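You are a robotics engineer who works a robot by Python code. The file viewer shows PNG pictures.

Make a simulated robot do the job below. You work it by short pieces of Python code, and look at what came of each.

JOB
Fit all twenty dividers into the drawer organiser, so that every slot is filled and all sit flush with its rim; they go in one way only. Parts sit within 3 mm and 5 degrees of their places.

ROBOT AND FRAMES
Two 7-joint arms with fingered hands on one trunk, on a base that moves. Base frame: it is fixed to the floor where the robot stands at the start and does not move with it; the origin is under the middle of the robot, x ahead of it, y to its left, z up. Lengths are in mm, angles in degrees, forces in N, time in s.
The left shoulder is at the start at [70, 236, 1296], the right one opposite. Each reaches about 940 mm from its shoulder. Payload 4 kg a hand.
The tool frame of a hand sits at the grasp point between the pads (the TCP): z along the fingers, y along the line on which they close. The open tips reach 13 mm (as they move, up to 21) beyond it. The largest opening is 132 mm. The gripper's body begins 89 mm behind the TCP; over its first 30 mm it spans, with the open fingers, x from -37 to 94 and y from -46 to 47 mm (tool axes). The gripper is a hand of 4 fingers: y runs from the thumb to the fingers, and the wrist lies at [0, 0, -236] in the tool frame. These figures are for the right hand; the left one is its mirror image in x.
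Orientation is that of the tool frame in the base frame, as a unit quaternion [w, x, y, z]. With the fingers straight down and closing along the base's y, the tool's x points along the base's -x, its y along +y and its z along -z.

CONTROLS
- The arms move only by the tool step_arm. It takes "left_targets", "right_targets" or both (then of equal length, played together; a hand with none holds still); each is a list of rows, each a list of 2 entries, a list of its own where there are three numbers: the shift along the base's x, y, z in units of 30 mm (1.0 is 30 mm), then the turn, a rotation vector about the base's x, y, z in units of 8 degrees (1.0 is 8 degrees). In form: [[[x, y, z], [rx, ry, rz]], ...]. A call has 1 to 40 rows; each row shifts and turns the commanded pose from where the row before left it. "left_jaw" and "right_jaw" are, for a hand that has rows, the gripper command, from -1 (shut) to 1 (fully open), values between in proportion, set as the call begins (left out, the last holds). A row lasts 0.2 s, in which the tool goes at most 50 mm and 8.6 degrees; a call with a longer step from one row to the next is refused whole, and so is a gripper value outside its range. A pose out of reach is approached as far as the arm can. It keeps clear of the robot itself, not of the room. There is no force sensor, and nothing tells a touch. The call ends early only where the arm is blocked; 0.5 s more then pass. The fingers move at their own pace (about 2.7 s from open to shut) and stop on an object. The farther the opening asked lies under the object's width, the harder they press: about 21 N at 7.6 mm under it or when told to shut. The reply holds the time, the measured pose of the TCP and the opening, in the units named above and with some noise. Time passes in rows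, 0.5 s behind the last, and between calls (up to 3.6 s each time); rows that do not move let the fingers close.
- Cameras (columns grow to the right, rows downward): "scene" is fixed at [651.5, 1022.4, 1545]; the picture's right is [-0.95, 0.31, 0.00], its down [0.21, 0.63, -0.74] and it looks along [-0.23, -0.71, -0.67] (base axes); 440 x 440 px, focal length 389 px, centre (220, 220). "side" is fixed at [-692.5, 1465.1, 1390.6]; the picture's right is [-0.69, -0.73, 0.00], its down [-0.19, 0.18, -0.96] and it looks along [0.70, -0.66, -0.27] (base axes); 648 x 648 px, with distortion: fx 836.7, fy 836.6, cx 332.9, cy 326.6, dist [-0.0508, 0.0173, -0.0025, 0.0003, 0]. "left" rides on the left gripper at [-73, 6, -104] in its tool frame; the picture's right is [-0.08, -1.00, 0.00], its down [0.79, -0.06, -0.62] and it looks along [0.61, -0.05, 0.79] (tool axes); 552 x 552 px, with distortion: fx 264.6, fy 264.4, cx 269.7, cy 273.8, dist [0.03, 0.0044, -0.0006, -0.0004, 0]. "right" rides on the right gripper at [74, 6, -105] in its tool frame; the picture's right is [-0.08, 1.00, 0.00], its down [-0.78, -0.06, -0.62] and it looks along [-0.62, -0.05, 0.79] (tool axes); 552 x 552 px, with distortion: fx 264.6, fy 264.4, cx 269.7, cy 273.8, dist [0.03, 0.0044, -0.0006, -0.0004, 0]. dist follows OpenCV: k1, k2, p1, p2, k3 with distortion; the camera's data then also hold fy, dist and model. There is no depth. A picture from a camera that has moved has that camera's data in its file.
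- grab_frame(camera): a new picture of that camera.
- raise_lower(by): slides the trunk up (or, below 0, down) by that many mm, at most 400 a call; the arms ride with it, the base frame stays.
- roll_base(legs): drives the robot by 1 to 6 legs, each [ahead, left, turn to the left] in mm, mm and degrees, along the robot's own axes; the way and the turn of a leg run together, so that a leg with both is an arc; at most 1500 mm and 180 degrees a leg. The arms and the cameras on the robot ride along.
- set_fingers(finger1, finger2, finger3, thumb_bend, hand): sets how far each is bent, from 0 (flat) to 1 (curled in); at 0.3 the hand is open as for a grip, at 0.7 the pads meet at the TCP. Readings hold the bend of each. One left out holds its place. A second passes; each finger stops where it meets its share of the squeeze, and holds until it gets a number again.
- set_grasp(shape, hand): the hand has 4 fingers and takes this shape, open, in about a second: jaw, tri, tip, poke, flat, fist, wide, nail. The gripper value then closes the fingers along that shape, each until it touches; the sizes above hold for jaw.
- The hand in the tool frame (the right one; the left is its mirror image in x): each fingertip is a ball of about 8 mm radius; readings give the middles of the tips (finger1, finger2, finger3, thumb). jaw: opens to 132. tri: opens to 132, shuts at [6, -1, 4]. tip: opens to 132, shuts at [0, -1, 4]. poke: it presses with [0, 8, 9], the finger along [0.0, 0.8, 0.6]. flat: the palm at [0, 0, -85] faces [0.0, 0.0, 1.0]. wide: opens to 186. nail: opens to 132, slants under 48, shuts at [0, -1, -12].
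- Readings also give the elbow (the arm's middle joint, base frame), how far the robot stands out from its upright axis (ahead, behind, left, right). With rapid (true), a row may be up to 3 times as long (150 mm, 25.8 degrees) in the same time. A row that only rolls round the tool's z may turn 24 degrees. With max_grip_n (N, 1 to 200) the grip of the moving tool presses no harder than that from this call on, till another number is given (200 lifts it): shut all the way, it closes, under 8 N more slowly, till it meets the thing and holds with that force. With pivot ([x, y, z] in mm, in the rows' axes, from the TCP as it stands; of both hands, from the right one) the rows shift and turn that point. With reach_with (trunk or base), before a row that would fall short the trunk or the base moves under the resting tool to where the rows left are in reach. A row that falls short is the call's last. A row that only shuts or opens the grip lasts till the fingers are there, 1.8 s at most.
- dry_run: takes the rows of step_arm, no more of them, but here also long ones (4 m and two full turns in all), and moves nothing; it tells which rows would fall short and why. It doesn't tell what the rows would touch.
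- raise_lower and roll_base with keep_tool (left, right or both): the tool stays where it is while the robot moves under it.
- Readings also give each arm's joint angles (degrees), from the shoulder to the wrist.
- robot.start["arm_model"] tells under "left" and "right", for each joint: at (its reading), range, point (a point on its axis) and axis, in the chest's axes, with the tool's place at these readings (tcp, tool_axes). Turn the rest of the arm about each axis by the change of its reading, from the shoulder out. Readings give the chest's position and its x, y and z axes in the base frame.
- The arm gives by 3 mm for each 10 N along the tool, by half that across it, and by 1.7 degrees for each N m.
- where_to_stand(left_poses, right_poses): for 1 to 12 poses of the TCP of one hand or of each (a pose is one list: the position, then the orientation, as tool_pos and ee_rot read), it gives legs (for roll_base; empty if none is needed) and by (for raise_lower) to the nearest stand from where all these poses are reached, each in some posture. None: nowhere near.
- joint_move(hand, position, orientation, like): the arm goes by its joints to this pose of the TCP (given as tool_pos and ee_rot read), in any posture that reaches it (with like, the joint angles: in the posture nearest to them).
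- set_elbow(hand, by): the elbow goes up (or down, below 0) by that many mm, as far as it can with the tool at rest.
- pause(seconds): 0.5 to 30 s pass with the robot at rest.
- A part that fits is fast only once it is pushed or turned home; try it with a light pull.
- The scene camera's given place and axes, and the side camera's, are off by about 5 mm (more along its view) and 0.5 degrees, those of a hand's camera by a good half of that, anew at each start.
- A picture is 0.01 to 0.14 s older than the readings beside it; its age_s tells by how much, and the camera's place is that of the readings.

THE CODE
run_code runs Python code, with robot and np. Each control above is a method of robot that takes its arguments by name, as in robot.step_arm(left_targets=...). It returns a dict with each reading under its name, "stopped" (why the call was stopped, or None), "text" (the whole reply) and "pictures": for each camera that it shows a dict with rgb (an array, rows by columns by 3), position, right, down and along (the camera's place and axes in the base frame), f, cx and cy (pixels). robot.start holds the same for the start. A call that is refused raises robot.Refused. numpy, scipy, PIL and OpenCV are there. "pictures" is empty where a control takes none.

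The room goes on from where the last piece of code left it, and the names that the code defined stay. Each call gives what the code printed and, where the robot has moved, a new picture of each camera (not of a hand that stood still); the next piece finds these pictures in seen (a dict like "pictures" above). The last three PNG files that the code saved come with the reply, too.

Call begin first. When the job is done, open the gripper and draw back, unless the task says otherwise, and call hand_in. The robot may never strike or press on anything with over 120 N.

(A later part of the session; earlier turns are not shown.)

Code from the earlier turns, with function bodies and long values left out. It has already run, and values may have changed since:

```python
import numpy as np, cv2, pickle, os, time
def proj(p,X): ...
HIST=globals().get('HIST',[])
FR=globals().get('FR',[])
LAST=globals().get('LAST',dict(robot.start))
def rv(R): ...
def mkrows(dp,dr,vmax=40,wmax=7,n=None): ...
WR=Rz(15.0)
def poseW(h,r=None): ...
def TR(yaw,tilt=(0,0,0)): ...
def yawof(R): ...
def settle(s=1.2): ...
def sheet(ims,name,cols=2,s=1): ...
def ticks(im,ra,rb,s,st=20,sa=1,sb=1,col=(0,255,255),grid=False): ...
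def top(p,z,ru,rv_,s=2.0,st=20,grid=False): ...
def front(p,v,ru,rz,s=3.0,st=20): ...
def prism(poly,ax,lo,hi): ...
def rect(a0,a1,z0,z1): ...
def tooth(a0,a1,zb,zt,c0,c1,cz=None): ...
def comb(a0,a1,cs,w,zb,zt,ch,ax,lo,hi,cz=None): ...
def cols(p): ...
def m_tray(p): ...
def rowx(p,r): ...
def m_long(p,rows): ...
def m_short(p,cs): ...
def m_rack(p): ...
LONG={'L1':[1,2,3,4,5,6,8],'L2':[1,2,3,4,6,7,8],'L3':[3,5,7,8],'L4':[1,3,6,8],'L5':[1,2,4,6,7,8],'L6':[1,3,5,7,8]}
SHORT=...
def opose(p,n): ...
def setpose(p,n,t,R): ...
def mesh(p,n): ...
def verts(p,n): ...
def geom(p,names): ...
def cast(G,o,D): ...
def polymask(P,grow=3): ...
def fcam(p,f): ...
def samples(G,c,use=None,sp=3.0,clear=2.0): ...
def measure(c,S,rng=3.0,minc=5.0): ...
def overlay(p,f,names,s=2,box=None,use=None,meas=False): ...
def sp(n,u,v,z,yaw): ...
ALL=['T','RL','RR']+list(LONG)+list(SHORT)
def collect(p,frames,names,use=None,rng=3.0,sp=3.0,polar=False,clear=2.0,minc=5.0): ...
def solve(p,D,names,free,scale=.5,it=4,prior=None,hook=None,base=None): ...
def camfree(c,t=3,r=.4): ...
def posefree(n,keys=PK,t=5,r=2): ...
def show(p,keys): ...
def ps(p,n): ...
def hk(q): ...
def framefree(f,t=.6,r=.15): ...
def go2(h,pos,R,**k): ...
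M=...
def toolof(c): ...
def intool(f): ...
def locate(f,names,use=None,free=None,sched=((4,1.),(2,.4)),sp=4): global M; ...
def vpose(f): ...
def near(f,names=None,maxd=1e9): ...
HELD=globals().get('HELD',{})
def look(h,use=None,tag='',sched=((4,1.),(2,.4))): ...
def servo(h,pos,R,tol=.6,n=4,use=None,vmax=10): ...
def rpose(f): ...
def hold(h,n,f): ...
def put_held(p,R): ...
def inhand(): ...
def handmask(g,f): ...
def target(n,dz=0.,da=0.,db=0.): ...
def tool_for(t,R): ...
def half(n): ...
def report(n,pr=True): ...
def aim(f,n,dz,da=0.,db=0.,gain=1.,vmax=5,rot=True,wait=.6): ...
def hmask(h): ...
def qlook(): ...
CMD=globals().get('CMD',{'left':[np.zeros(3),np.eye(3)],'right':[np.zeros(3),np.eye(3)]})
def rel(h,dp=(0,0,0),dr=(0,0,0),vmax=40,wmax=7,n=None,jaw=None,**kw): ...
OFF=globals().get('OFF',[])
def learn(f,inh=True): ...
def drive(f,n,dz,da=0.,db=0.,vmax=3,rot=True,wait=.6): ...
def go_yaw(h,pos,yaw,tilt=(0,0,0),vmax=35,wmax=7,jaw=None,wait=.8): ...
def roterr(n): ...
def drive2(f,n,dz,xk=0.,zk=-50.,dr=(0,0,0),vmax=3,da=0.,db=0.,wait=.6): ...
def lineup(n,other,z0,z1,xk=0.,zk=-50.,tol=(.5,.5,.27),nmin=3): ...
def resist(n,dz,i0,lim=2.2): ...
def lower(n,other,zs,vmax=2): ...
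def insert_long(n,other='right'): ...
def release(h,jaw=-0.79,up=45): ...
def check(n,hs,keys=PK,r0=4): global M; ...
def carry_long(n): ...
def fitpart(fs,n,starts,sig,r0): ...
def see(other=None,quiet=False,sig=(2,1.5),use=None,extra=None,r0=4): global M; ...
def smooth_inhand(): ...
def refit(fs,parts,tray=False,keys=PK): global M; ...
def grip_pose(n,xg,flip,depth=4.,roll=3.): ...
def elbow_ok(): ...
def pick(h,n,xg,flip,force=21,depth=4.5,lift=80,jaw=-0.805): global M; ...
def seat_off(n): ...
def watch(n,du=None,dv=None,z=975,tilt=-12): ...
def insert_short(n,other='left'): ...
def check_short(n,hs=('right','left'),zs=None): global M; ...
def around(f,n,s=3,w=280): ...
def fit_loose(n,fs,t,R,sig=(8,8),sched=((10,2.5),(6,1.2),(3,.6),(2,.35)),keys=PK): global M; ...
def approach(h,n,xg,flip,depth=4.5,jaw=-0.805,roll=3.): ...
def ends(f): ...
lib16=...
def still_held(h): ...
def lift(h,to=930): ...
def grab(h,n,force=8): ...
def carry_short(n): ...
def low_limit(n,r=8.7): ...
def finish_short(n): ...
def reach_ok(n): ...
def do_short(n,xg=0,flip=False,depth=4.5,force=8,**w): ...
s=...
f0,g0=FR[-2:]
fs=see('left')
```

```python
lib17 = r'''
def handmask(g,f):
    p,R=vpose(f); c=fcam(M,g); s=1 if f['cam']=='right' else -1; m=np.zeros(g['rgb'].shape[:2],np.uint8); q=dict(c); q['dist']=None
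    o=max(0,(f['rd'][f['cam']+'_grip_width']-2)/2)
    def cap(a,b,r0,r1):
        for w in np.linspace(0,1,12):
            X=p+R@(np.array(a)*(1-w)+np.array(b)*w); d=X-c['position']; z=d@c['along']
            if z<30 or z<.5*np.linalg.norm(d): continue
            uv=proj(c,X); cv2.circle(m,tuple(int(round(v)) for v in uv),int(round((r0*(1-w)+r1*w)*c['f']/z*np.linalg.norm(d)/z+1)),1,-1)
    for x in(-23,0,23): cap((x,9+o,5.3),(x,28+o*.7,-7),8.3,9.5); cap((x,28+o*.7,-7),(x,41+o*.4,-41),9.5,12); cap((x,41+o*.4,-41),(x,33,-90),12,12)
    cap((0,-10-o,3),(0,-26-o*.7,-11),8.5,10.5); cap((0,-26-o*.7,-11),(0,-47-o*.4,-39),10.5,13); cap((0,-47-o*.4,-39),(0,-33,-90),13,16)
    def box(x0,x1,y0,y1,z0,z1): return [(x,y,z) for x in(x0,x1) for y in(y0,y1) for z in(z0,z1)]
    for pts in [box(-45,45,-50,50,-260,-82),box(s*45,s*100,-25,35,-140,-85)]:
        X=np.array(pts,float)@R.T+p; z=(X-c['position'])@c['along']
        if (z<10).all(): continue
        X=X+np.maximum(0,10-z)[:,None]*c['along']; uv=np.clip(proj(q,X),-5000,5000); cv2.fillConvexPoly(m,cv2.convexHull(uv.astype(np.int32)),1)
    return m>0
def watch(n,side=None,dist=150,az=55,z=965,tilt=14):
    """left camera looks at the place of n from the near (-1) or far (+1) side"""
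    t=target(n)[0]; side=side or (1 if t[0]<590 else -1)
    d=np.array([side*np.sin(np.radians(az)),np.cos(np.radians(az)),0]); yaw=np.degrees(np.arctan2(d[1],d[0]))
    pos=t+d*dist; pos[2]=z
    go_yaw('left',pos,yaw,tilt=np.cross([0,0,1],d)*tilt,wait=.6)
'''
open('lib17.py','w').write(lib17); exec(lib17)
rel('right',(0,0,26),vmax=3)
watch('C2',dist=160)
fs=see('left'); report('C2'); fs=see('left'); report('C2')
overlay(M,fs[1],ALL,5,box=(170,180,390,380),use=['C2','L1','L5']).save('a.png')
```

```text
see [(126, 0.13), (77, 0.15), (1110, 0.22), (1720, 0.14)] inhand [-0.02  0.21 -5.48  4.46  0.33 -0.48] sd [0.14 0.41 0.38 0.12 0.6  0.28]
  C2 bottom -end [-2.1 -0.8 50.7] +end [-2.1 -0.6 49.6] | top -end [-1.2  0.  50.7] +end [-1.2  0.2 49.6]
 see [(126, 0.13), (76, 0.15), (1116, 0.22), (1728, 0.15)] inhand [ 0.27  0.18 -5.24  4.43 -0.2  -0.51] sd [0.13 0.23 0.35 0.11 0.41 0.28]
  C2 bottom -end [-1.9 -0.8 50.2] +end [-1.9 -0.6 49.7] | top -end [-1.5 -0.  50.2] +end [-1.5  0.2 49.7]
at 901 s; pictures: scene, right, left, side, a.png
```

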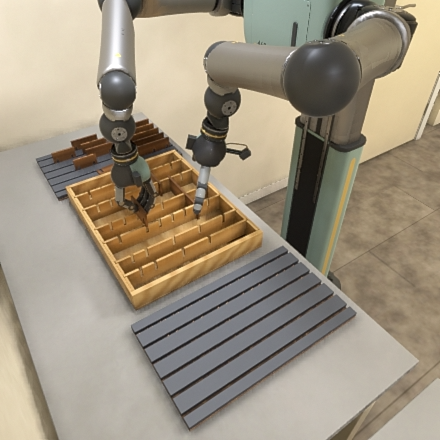

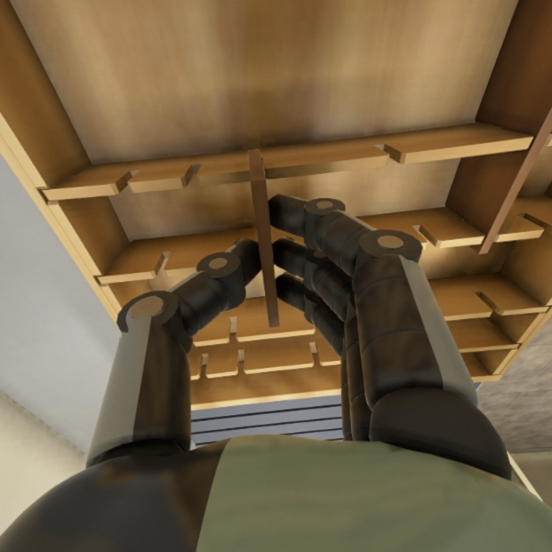

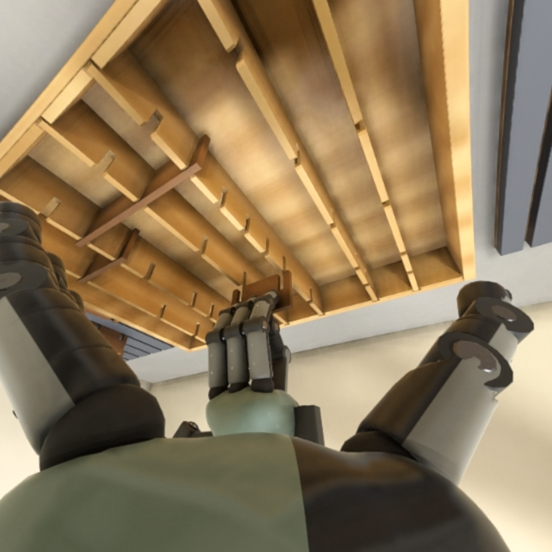

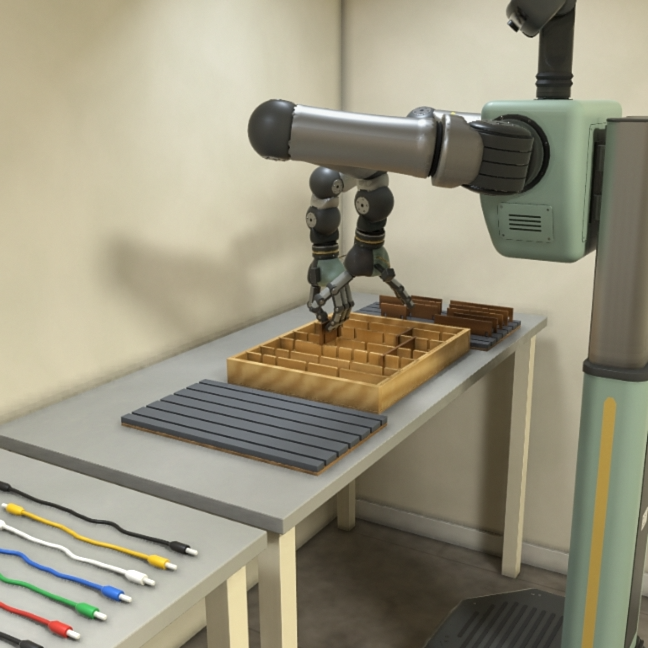

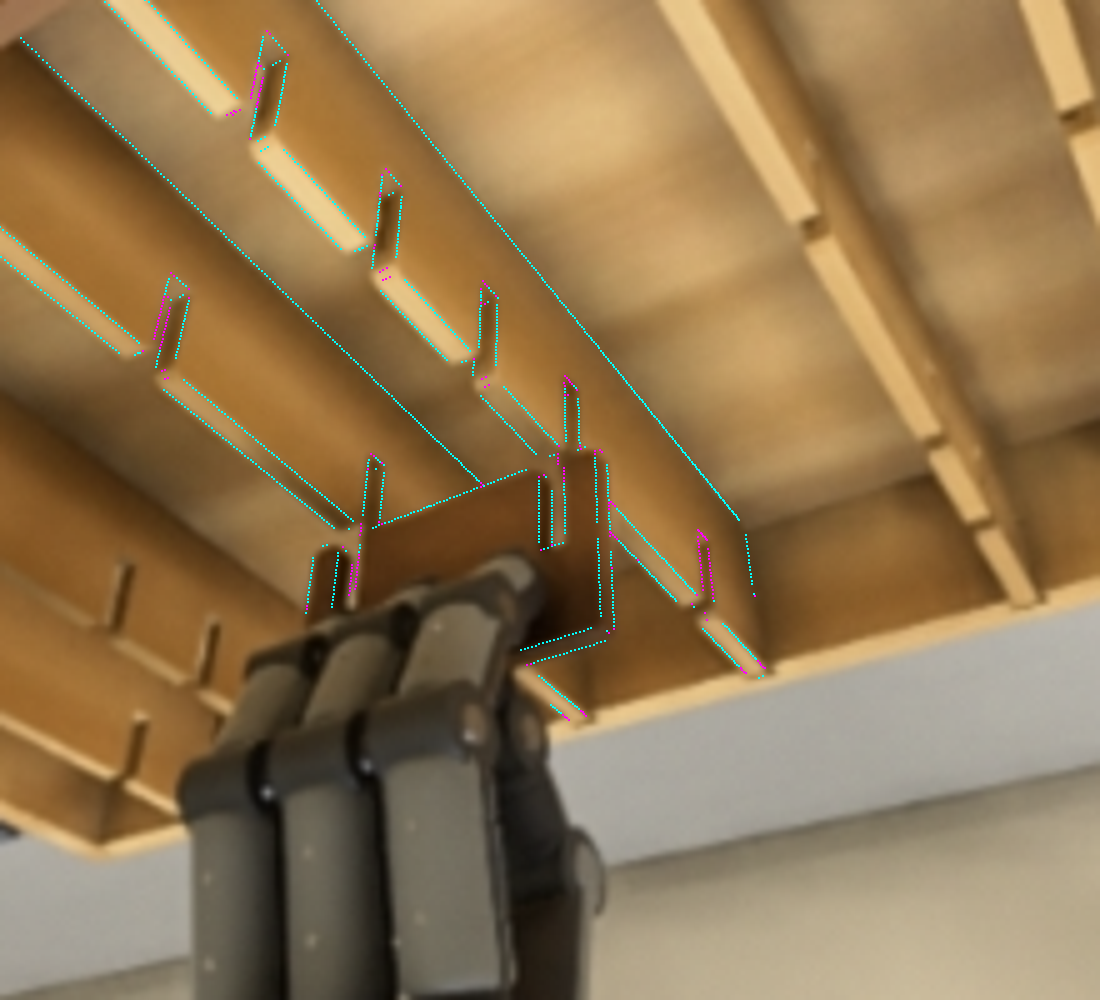

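```python
finish_short('C2')
```

```text
see [(128, 0.11), (77, 0.17), (1112, 0.21), (1725, 0.14)] inhand [ 0.29  0.18 -5.2   4.4  -0.28 -0.51] sd [0.13 0.21 0.36 0.11 0.4  0.27]
  C2 bottom -end [-1.9 -0.7 50.1] +end [-1.9 -0.5 49.7] | top -end [-1.5 -0.  50.1] +end [-1.5  0.2 49.7]
 lined up after 3 fit [(125, 0.12), (78, 0.09), (1116, 0.2), (1727, 0.14)] inhand [ 0.39  0.15 -5.29  5.24 -0.14 -0.51] rot [-0.19 -0.2  -0.25]
  C2 bottom -end [-0.4 -0.1 54.1] +end [-0.4  0.1 54.3] | top -end [-0.5 -0.3 54.1] +end [-0.5 -0.  54.3]
  C2 bottom -end [ 0.6 -0.2 42.6] +end [ 0.6  0.1 42.9] | top -end [ 0.3 -0.3 42.6] +end [ 0.3 -0.  42.9]
  C2 bottom -end [ 0.2  0.4 31.4] +end [ 0.2  0.6 31.3] | top -end [ 0.3  0.3 31.4] +end [ 0.3  0.5 31.3]
 limit 17.5
  C2 bottom -end [ 0.4  1.1 20.7] +end [ 0.4  1.1 21.2] | top -end [-0.   0.2 20.7] +end [-0.   0.2 21.2]
Traceback (most recent call last):
  File "code65", line 2, in <module>
    finish_short('C2')
    ~~~~~~~~~~~~^^^^^^
RuntimeError: resistance [-0.07  0.05  0.03 -0.75 -0.33  0.16]
at 912 s; pictures: scene, right, side
```

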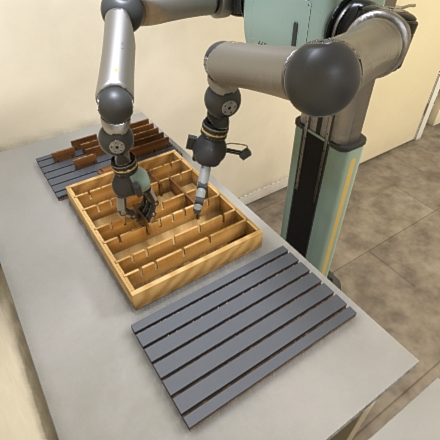

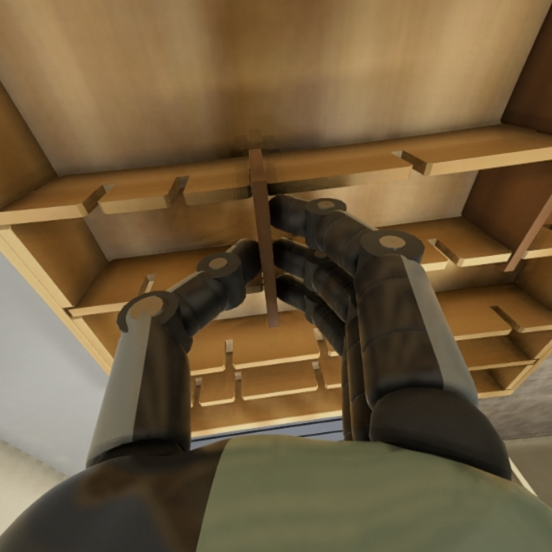

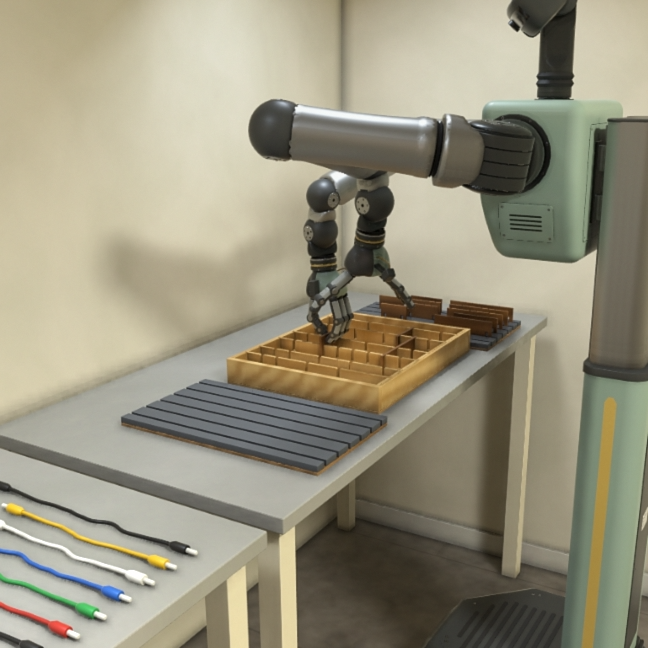

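```python
f0=FR[-2]; ex=vpose(f0)[0]-CMD['right'][0]-np.mean(OFF[-6:],0); print(ex)
rel('right',(0,0,ex[2]+.3),vmax=2); settle(.6); fs=see('left'); E=report('C2')
assert E[:,2].max()<23 and np.abs(E[:,:2]).max()<1.5
a=around(fs[1],'C2',2)
release('right',jaw=-.8); fs=check_short('C2'); sheet([a]+[around(f,'C2',2) for f in fs],'a.png',3)
```

```text
[-0.01  0.04  3.69]
 see [(122, 0.22), (43, 0.09), (1090, 0.23), (1692, 0.16)] inhand [ 0.17  0.17 -5.29  4.6  -0.21 -0.26] sd [0.12 0.2  0.38 0.16 0.35 0.27]
  C2 bottom -end [-0.2  1.2 21.3] +end [-0.2  1.1 21.6] | top -end [-0.5  0.4 21.3] +end [-0.5  0.4 21.6]
  from 0 -> 0.3 score 83 [(59, 0.13), (75, 0.2)]
  from 10.7 -> 11.1 score 121 [(189, 0.13), (61, 0.61)]
  from 21.5 -> 21.4 score 57 [(99, 0.28), (46, 0.41)]
  C2 bottom -end [-0.5  0.5 11.2] +end [-0.5  0.4 10.9] | top -end [-0.2  0.4 11.2] +end [-0.2  0.3 10.9]
at 919 s; pictures: scene, right, side, a.png
```

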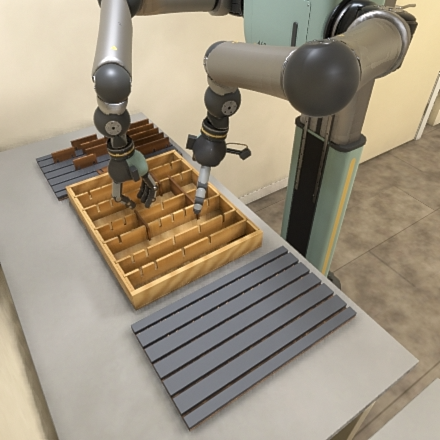

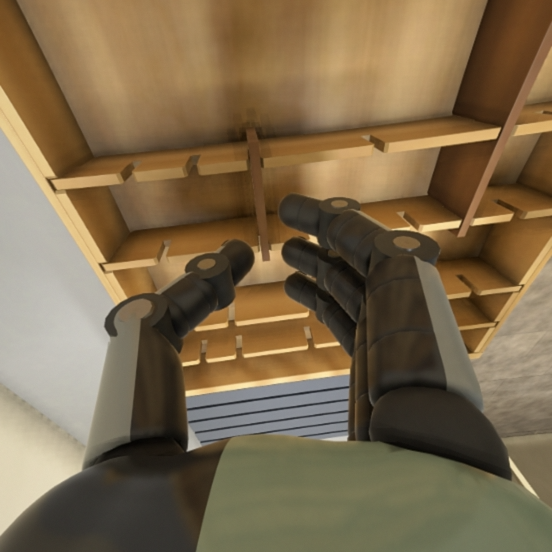

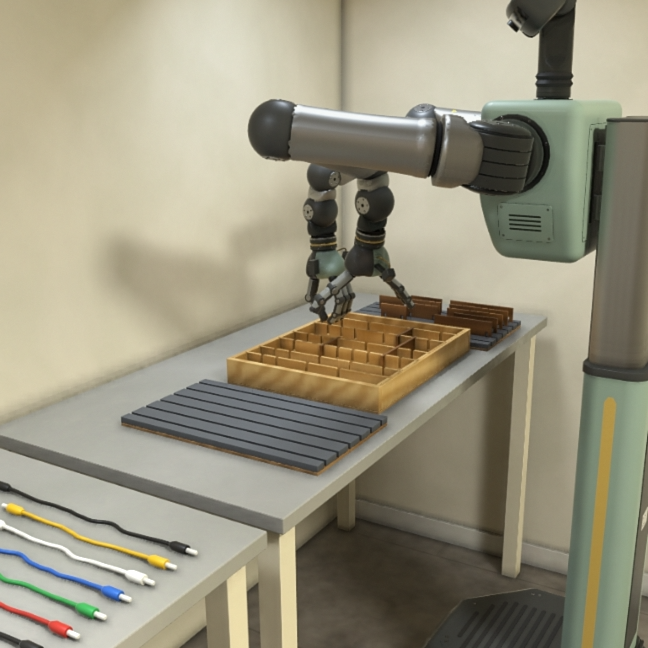

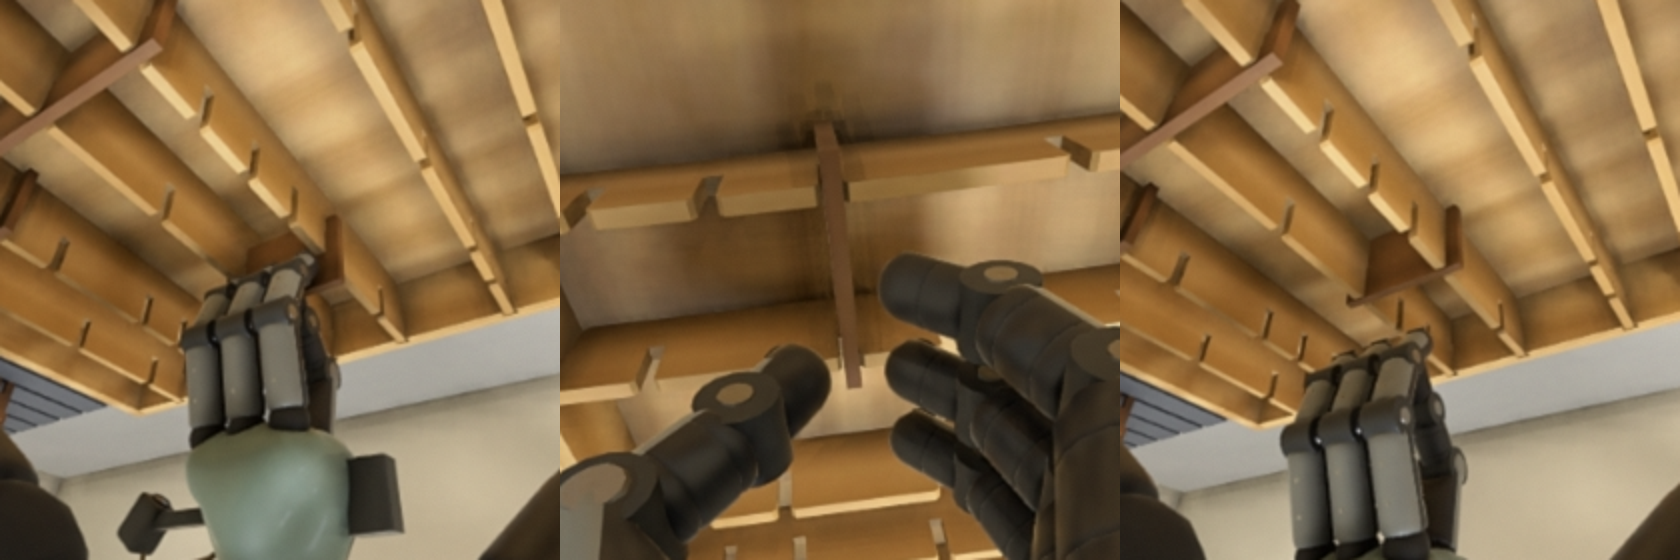

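```python
s=open('lib15.py').read().replace(".sum()) for S in D)\n",".sum()) for S in D[-1:])\n"); open('lib15.py','w').write(s); exec(s)
def low_limit(n):
    c=np.array([M['c%d'%i] for i in SHORT[n]]); c=c-(c.max()+c.min())/2; lim=9.
    for x in(-23,0,23):
        P=HELD['R'].T@(np.array([x,10,5.3])-HELD['t']); d=np.maximum(0,np.abs(c-P[0])-3).min()
        if d<9: lim=max(lim,-HELD['t'][2]+16)
    return lim
def insert_short(n,other='left'):
    h=HELD['h']; da,db=seat_off(n); fs=lineup(n,other,60,55,zk=-37,tol=(.5,.5,.33),nmin=2)
    for dz in(42,31,29,28,27.5,27.5):
        E=report(n,False); m=(E[:2]+E[2:])/2
        if dz<30 and abs(E[:2,0].mean()-db)<.7 and np.abs(m[:,1]+da).max()<.8: break
        e=roterr(n); dr=e*(np.abs(e)>np.array([.7,.8,.45]))*.7
        i0=inhand(); drive2(fs[0],n,dz,zk=-32,dr=dr,vmax=2,da=da,db=db); fs=see(other,quiet=True); resist(n,dz,i0); learn(fs[0],False)
    lim=low_limit(n); print(' limit',round(lim,1))
    fs=lower(n,other,[lim] if lim>17 else [19,lim],vmax=1.5)
    if report(n,False)[:,2].max()>22.8: raise RuntimeError('not engaged')
    return fs
fs=check_short('C2')
do_short('B1',-23,True,depth=4.5,force=10,dist=170)
```

```text
from 0 -> 0.2 score 46 [(62, 0.13), (75, 0.2)]
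  from 5.5 -> 5.5 score 34 [(127, 0.2), (64, 0.24)]
  from 11.1 -> 11.3 score 22 [(185, 0.15), (59, 0.28)]
  C2 bottom -end [-0.4  0.7  0.3] +end [-0.4  0.5  0.2] | top -end [-0.3  0.9  0.3] +end [-0.3  0.7  0.2]
 at grip [-0.39 -0.24 -0.5 ] [-0.1   0.06 -0.17] 12.0 fit 522 0.23
 gripped 0.9 [-22.64  -0.03  -4.75   3.55   0.18  -0.16]
 see [(216, 0.11), (580, 0.23)] inhand [-22.75   0.31  -4.2    4.21   0.49   0.2 ] sd [0.26 0.11 0.51 0.07 0.27 0.23]
 see [(233, 0.1), (776, 0.14)] inhand [-22.92   0.34  -3.93   3.89   1.2   -0.23] sd [0.22 0.12 0.64 0.06 0.26 0.21]
 see [(450, 0.17), (133, 0.19), (1056, 0.24), (1550, 0.13)] inhand [-22.88  -0.14  -5.27   4.37   0.71   1.38] sd [0.14 0.23 0.29 0.04 0.27 0.14]
  B1 bottom -end [ 0.   1.5 85.5] +end [-0.  -1.9 86. ] | top -end [-0.2  2.2 85.5] +end [-0.2 -1.3 86. ]
 lined up after 2 fit [(204, 0.16), (132, 0.2), (1030, 0.27), (1491, 0.13)] inhand [-22.86  -0.08  -4.96   3.87   1.3    0.9 ] rot [0.35 0.2  0.13]
  B1 bottom -end [ 0.   0.6 60.9] +end [ 0.   0.3 60.2] | top -end [ 0.3  0.8 60.9] +end [ 0.3  0.5 60.2]
  B1 bottom -end [-1.2  1.  42.6] +end [-1.2  0.3 42.1] | top -end [-1.   1.3 42.6] +end [-1.   0.6 42.1]
  B1 bottom -end [-0.2 -0.1 32.1] +end [-0.2 -0.6 31.2] | top -end [ 0.2  0.3 32.1] +end [ 0.2 -0.2 31.2]
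 limit 9.0
  B1 bottom -end [-0.6  0.1 18.6] +end [-0.6 -1.  18.6] | top -end [-0.6  0.6 18.6] +end [-0.6 -0.4 18.6]
  B1 bottom -end [0.  0.  9.5] +end [ 0.  -0.8  8.3] | top -end [0.5 0.7 9.5] +end [ 0.5 -0.1  8.3]
  from 0 -> 0.3 score 81 [(142, 0.14), (123, 0.17)]
  from 4.5 -> 0.6 score 81 [(136, 0.2), (130, 0.19)]
  from 8.9 -> 7.1 score 27 [(131, 0.25), (109, 0.77)]
  B1 bottom -end [-0.3  1.   0.6] +end [-0.3  0.4  0.6] | top -end [-0.3  0.9  0.6] +end [-0.3  0.2  0.6]
at 969 s; pictures: scene, right, left, side, a.png
```

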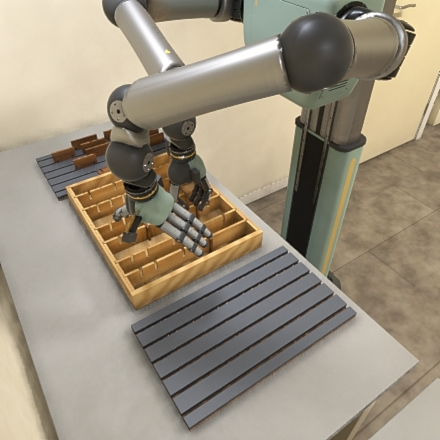

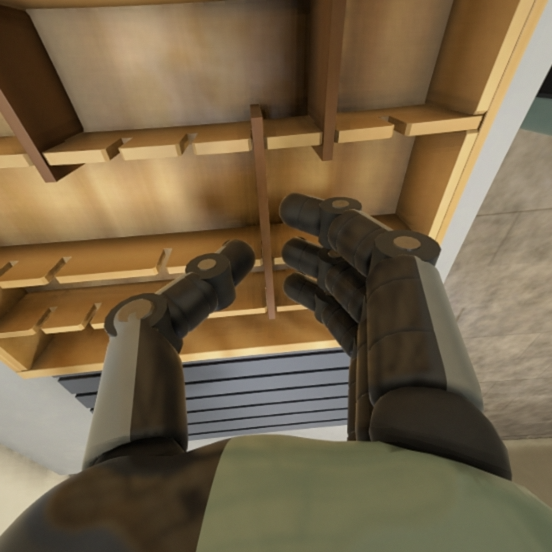

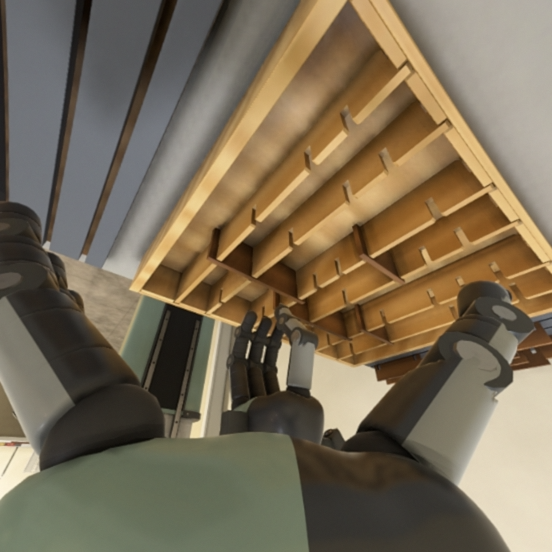

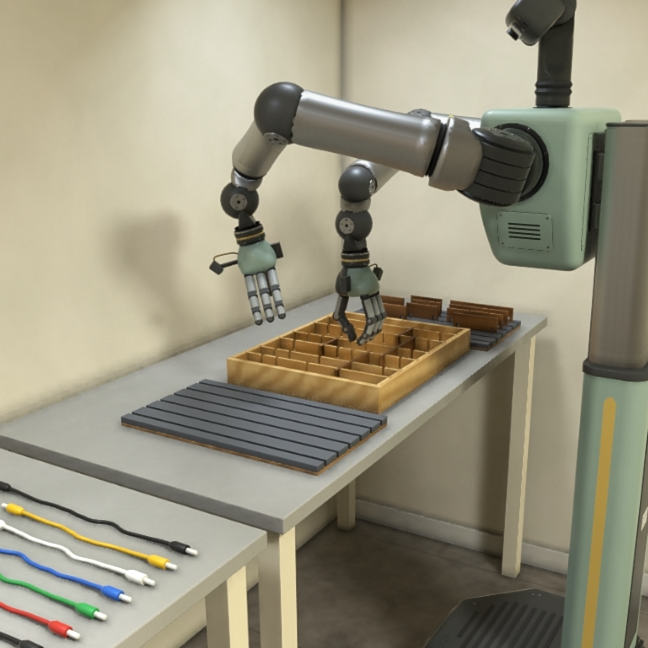

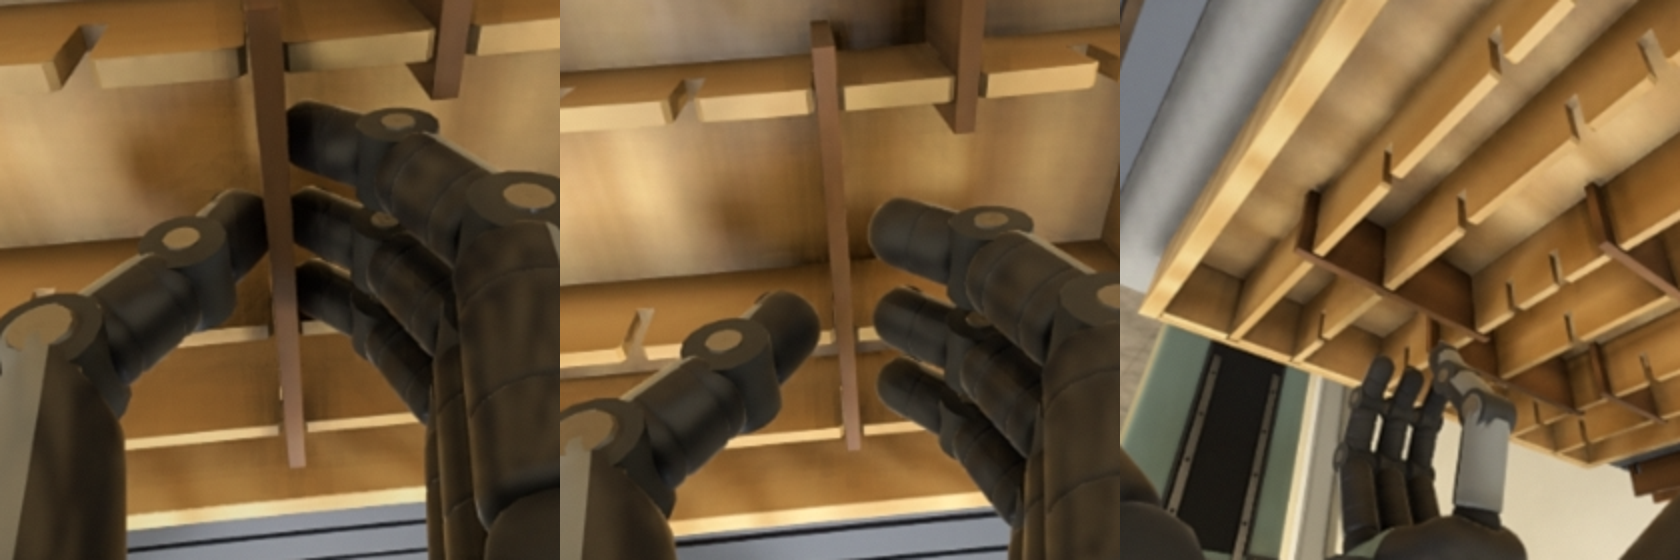

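```python
fs=FR[-2:]; refit(fs,list(LONG)+['B1'],True,keys=('u','v','yaw')); ps(M,'T')
do_short('C1',0,False,dist=165)
```

```text
refit 3360 0.16
  L1 bottom -end [-0.3 -0.   0.1] +end [-0.3 -0.2  0.4] | top -end [-0.3  0.2  0.1] +end [-0.3  0.1  0.4]
  L2 bottom -end [ 0.  -0.1  0.3] +end [ 0.  -0.7  0.3] | top -end [ 0.  -0.1  0.3] +end [ 0.  -0.6  0.3]
  L3 bottom -end [0.2 0.1 0.1] +end [ 0.2 -0.   0.2] | top -end [ 0.2 -0.1  0.1] +end [ 0.2 -0.3  0.2]
  L4 bottom -end [-0.1 -0.5 -0. ] +end [-0.1 -1.5 -0.2] | top -end [-0.1  0.9 -0. ] +end [-0.1 -0.1 -0.2]
  L5 bottom -end [-0.4 -1.  -0.2] +end [-0.4 -0.1  0.6] | top -end [-0.5 -0.9 -0.2] +end [-0.5 -0.1  0.6]
  L6 bottom -end [-0.1 -0.   0.2] +end [-0.1 -0.6  0.4] | top -end [-0.2  0.2  0.2] +end [-0.2 -0.4  0.4]
  B1 bottom -end [-0.2  1.   0.6] +end [-0.2  0.2  0.6] | top -end [-0.2  0.9  0.6] +end [-0.2  0.1  0.6]
T [600.94  38.98 854.02   1.01   0.     0.  ]
Traceback (most recent call last):
  File "code68", line 3, in <module>
    do_short('C1',0,False,dist=165)
    ~~~~~~~~^^^^^^^^^^^^^^^^^^^^^^^
RuntimeError: fell short [614.35 156.94 964.5 ] 97.1 47.2
at 973 s; pictures: scene, right, left, side
```

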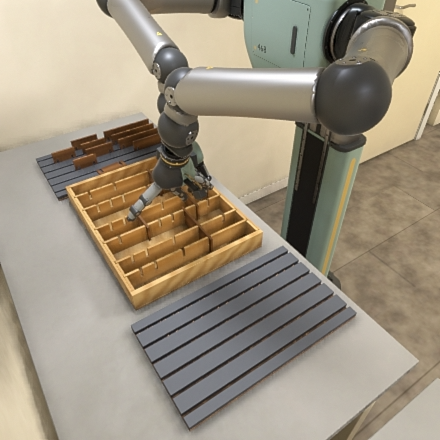

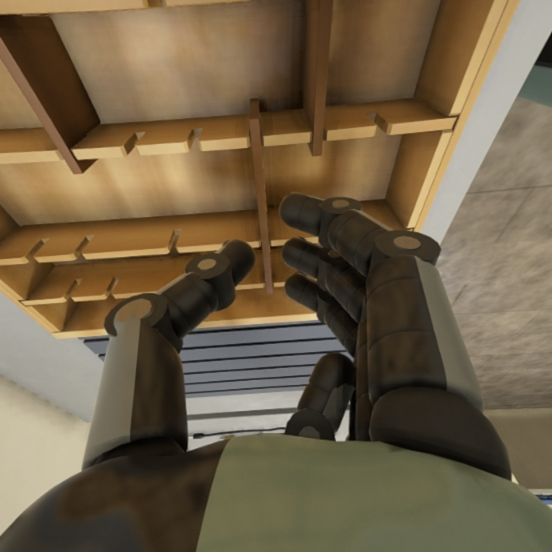

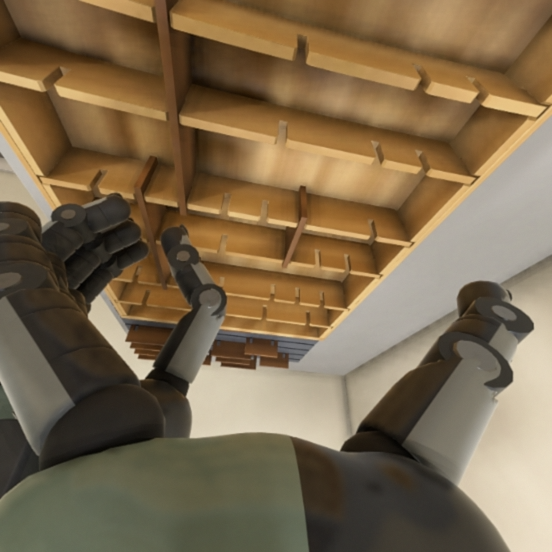

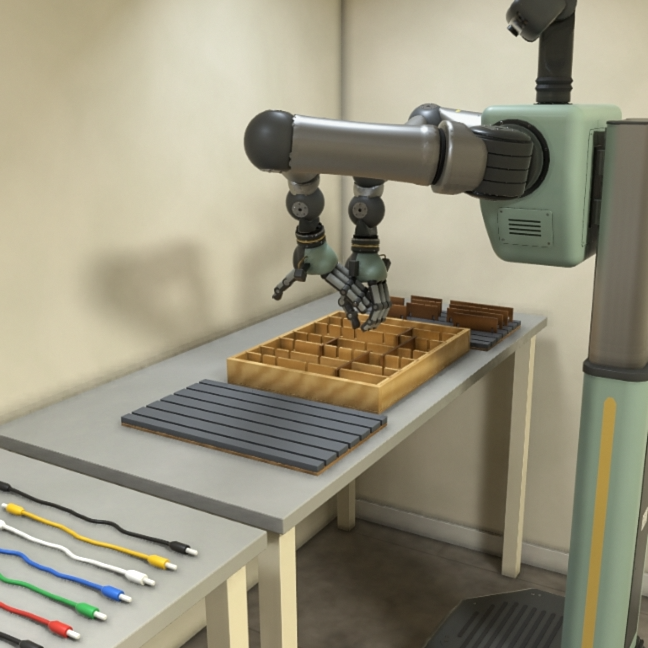

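```python
print([ (h['clock'],h['stopped']) for h in HIST[-3:]], {k:v for k,v in HIST[-2].items() if not k.startswith(('left_','right_'))})
print(poseW('left')[0],poseW('right')[0])
rel('left',(50,50,0),vmax=15)
def park_right():
    p,R=poseW('right')
    if p[2]<925: rel('right',(0,0,930-p[2]),vmax=15)
    go_yaw('right',np.array([580,-260,940.]),45,wait=0)
def do_short(n,xg=0,flip=False,depth=4.5,force=8,**w):
    park_right(); watch(n,**w); reach_ok(n)
    approach('right',n,xg,flip,depth); grab('right',n,force); lift('right')
    carry_short(n); finish_short(n)
do_short('C1',0,False,dist=165)
```

```text
[(970.1, None), (972.5, None), (973.1, None)] {'stopped': None, 'clock': 972.5, 'left hand out of reach, approached as far as the arm can': 'row 10 (row 10: the arm would meet the other arm; short by 5.0 mm and 3.0 degrees)', "left joints allow a turn about the tool's z of": [180.0, -100.0], 'trunk travel left (down, up)': [-769.0, 171.0], 'robot x, y, heading': [96.3, 100.9, 15.1], 'stands out': [611.0, 288.0, 498.0, 328.0], 'chest position': [100.6, 101.8, 1287.6], 'chest axes': [[0.9656, 0.26, -0.0038], [-0.26, 0.9656, -0.0007], [0.0035, 0.0016, 1.0]]}
[614.35 156.94 964.5 ] [537.86 116.05 927.6 ]
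 at grip [ 0.57 -0.26  0.98] [-0.2  -0.16  0.03] 13.3 fit 656 0.12
 gripped 2.2 [ 0.62  0.32 -3.39  2.87  0.11 -0.04]
 see [(197, 0.13), (729, 0.1)] inhand [ 0.84  0.05 -4.42  2.95 -0.01 -1.11] sd [0.17 0.08 0.51 0.07 0.35 0.2 ]
 see [(139, 0.11), (851, 0.12)] inhand [ 0.52  0.02 -4.14  3.27  0.75 -2.38] sd [0.18 0.13 0.52 0.09 0.29 0.28]
 see [(136, 0.17), (93, 0.19), (1136, 0.22), (1923, 0.18)] inhand [ 0.62 -0.09 -3.56  3.15  0.03 -2.02] sd [0.13 0.14 0.3  0.11 0.33 0.46]
  C1 bottom -end [ 1.   0.2 83.5] +end [ 1.  -1.  84.7] | top -end [ 0.4  0.5 83.5] +end [ 0.4 -0.7 84.7]
 lined up after 3 fit [(198, 0.15), (99, 0.16), (1157, 0.22), (1873, 0.18)] inhand [ 0.18  0.06 -4.18  3.35  1.02 -1.34] rot [-0.15  0.06 -0.07]
  C1 bottom -end [ 0.1  0.5 59.3] +end [ 0.1  0.6 59.5] | top -end [-0.   0.6 59.3] +end [-0.   0.7 59.5]
  C1 bottom -end [-0.2  0.2 41.9] +end [-0.2  0.6 41.8] | top -end [-0.1  1.  41.9] +end [-0.1  1.3 41.8]
  C1 bottom -end [-0.4  1.8 31.1] +end [-0.4  1.8 31.1] | top -end [-0.4  1.5 31.1] +end [-0.4  1.4 31.1]
  C1 bottom -end [-0.4  0.6 29.1] +end [-0.4  0.6 29.1] | top -end [-0.3  0.2 29.1] +end [-0.3  0.2 29.1]
 limit 9.0
  C1 bottom -end [-0.9  0.9 20.5] +end [-0.9  0.7 19.6] | top -end [-0.5 -0.1 20.5] +end [-0.5 -0.2 19.6]
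  C1 bottom -end [-0.9  0.7  8.6] +end [-0.9  0.2  7.8] | top -end [-0.5  0.9  8.6] +end [-0.5  0.3  7.8]
  from 0 -> 0.2 score 56 [(135, 0.2), (97, 0.16)]
  from 4.1 -> 3.9 score 17 [(127, 0.26), (103, 1.15)]
  from 8.2 -> 6.6 score 20 [(127, 0.24), (73, 0.6)]
  C1 bottom -end [0.1 0.5 0.2] +end [ 0.1 -0.3  0.3] | top -end [0.1 0.7 0.2] +end [ 0.1 -0.   0.3]
at 1025 s; pictures: scene, right, left, side, a.png
```

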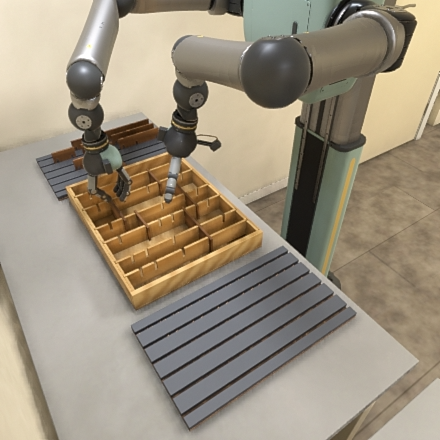

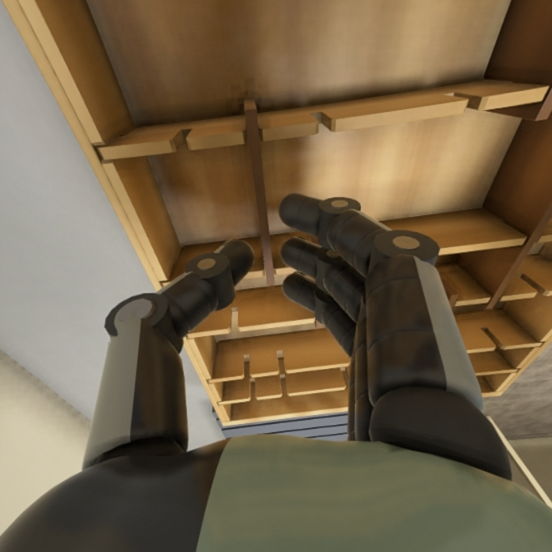

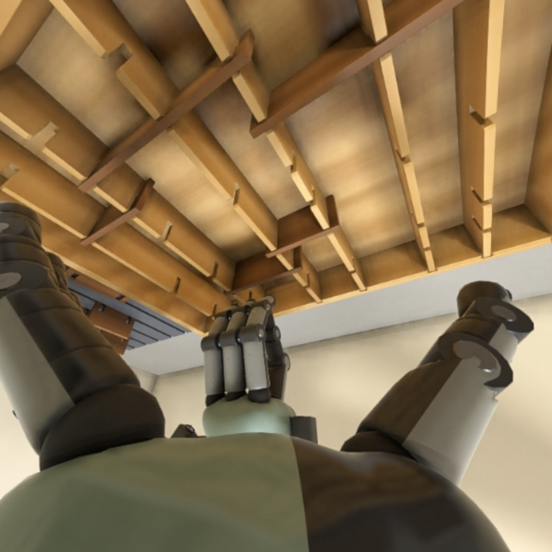

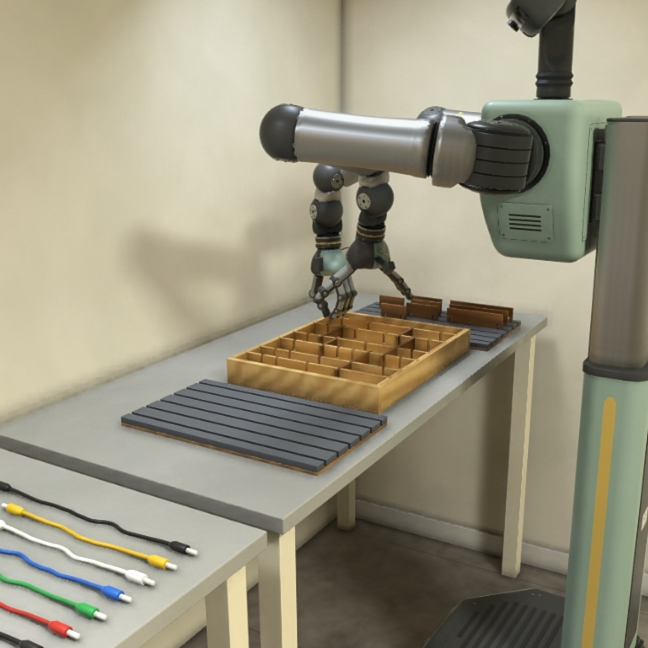

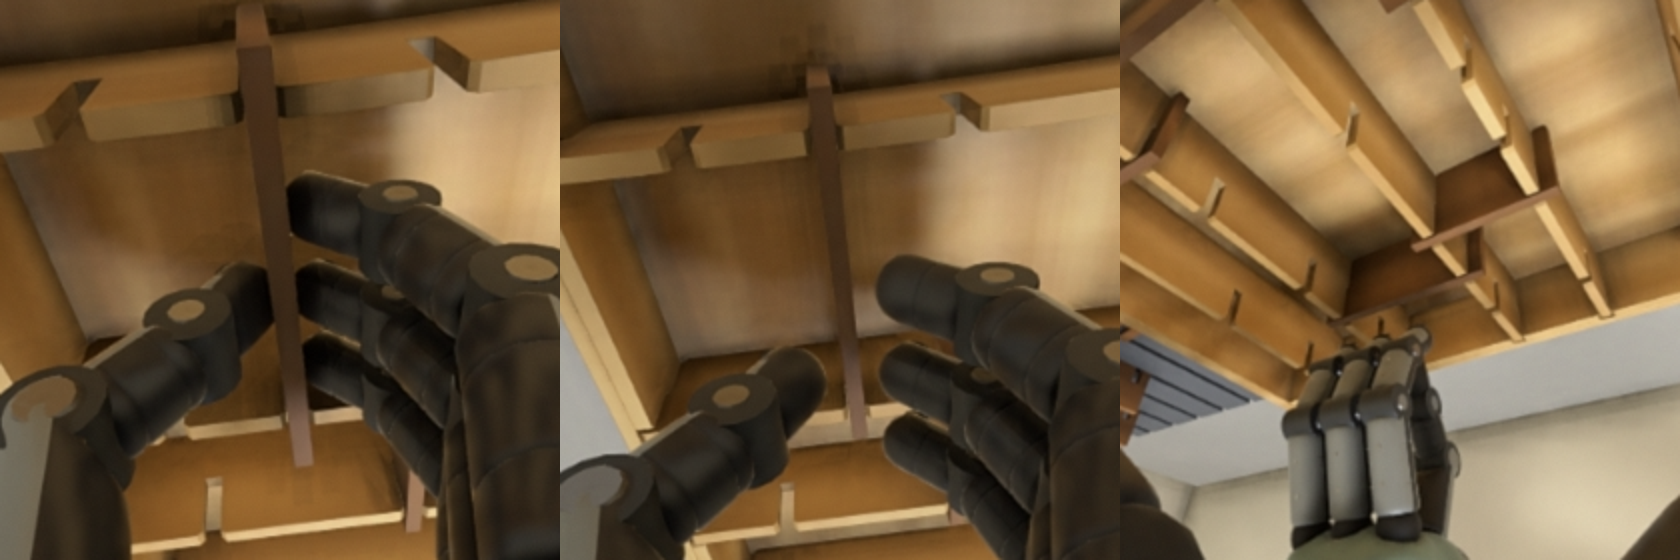

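```python
do_short('D1',-23,False,depth=5,force=10,dist=170)
```

```text
Traceback (most recent call last):
  File "code70", line 2, in <module>
    do_short('D1',-23,False,depth=5,force=10,dist=170)
    ~~~~~~~~^^^^^^^^^^^^^^^^^^^^^^^^^^^^^^^^^^^^^^^^^^
  File "code69", line 10, in do_short
    park_right(); watch(n,**w); reach_ok(n)
                  ~~~~~^^^^^^^
RuntimeError: fell short [489.21 231.99 965.5 ] 18.2 0.2
at 1031 s; pictures: scene, right, left, side
```

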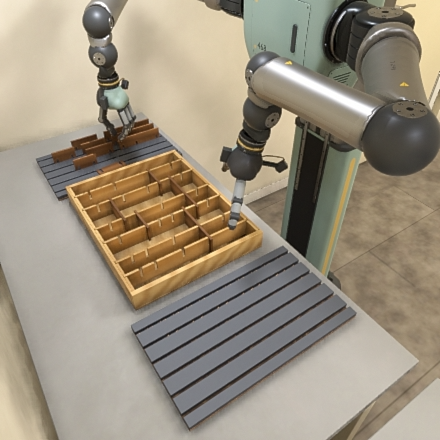

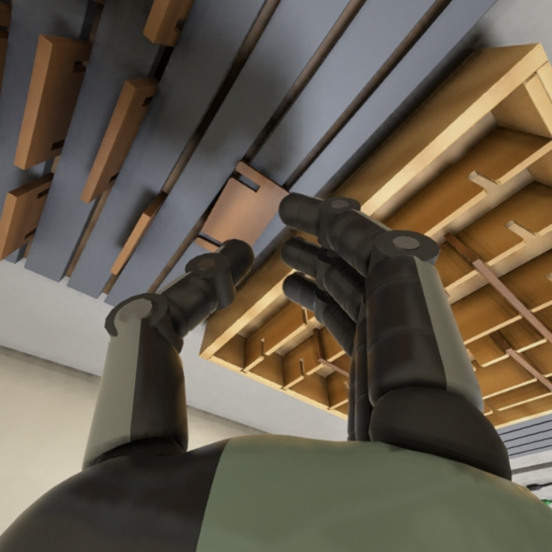

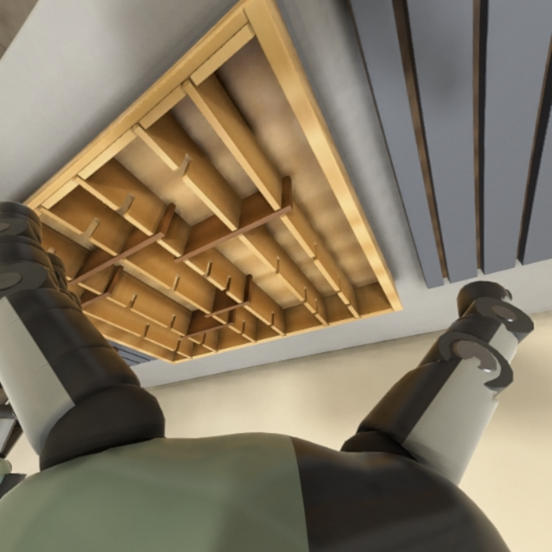

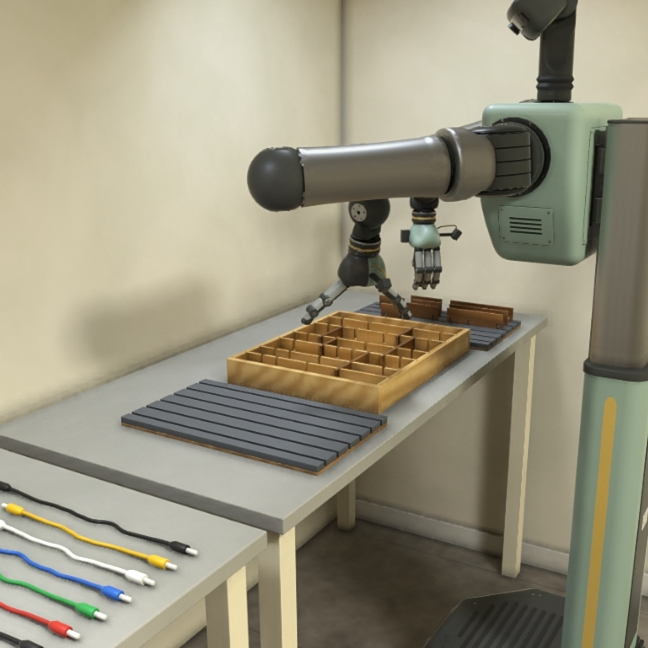

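```python
print({k:v for k,v in HIST[-2].items() if 'reach' in k},LAST['left_joint angles'])
do_short('D1',-23,False,depth=5,force=10,dist=165,side=1,az=45)
```

```text
{'left hand out of reach, approached as far as the arm can': 'row 6 (row 6: joint 4, 5 at its end (1 is at the shoulder); short by 19.0 mm and 0.0 degrees)'} [85.5, 50.9, -89.3, 144.5, -83.2, -16.0, 57.1]
 at grip [-1.22 -0.43 -0.41] [ 0.17 -0.07 -0.01] 11.5 fit 589 0.12
 gripped 0.6 [-24.24   0.63  -5.33   3.06   0.06  -0.04]
 see [(216, 0.12), (551, 0.13)] inhand [-24.27   0.34  -5.88   3.9   -0.23  -0.2 ] sd [0.23 0.1  0.56 0.06 0.28 0.25]
 see [(231, 0.08), (641, 0.1)] inhand [-24.31   0.38  -5.9    3.76  -0.32  -0.27] sd [0.2  0.14 0.48 0.06 0.24 0.24]
 see [(235, 0.13), (130, 0.13), (1249, 0.24), (1386, 0.15)] inhand [-24.27   0.17  -6.03   3.34   0.12  -0.48] sd [0.12 0.21 0.27 0.05 0.24 0.23]
  D1 bottom -end [ 1.6 -1.3 85. ] +end [ 1.6 -0.4 84.1] | top -end [ 1.9 -1.6 85. ] +end [ 1.9 -0.7 84.1]
 lined up after 3 fit [(213, 0.2), (119, 0.11), (1240, 0.25), (1343, 0.15)] inhand [-24.14  -0.48  -6.25   3.2   -0.32   0.65] rot [-0.59 -0.16  0.25]
  D1 bottom -end [ 0.7  0.5 59.1] +end [ 0.7 -0.1 60.5] | top -end [ 0.2  0.3 59.1] +end [ 0.2 -0.2 60.5]
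  D1 bottom -end [-0.3 -0.3 40.9] +end [-0.3 -1.1 42.5] | top -end [-0.9 -0.2 40.8] +end [-1.  -1.  42.5]
  D1 bottom -end [-0.4  0.4 30.6] +end [-0.4  0.9 31. ] | top -end [-0.6 -0.1 30.6] +end [-0.6  0.4 31. ]
 limit 9.0
  D1 bottom -end [-1.2  0.7 18.3] +end [-1.2  0.7 19.3] | top -end [-1.6  0.2 18.3] +end [-1.6  0.3 19.3]
  D1 bottom -end [-0.4  1.   9.2] +end [-0.4  0.8  9.3] | top -end [-0.4  0.6  9.2] +end [-0.4  0.5  9.3]
  from 0 -> 0.0 score 82 [(139, 0.09), (114, 0.12)]
  from 4.6 -> 1.9 score 39 [(143, 0.09), (124, 0.83)]
  from 9.2 -> 7.8 score 34 [(141, 0.19), (98, 0.6)]
  D1 bottom -end [-0.3  0.6 -0. ] +end [-0.3  0.2  0.1] | top -end [-0.4  0.7 -0. ] +end [-0.4  0.3  0.1]
at 1080 s; pictures: scene, right, left, side, a.png
```

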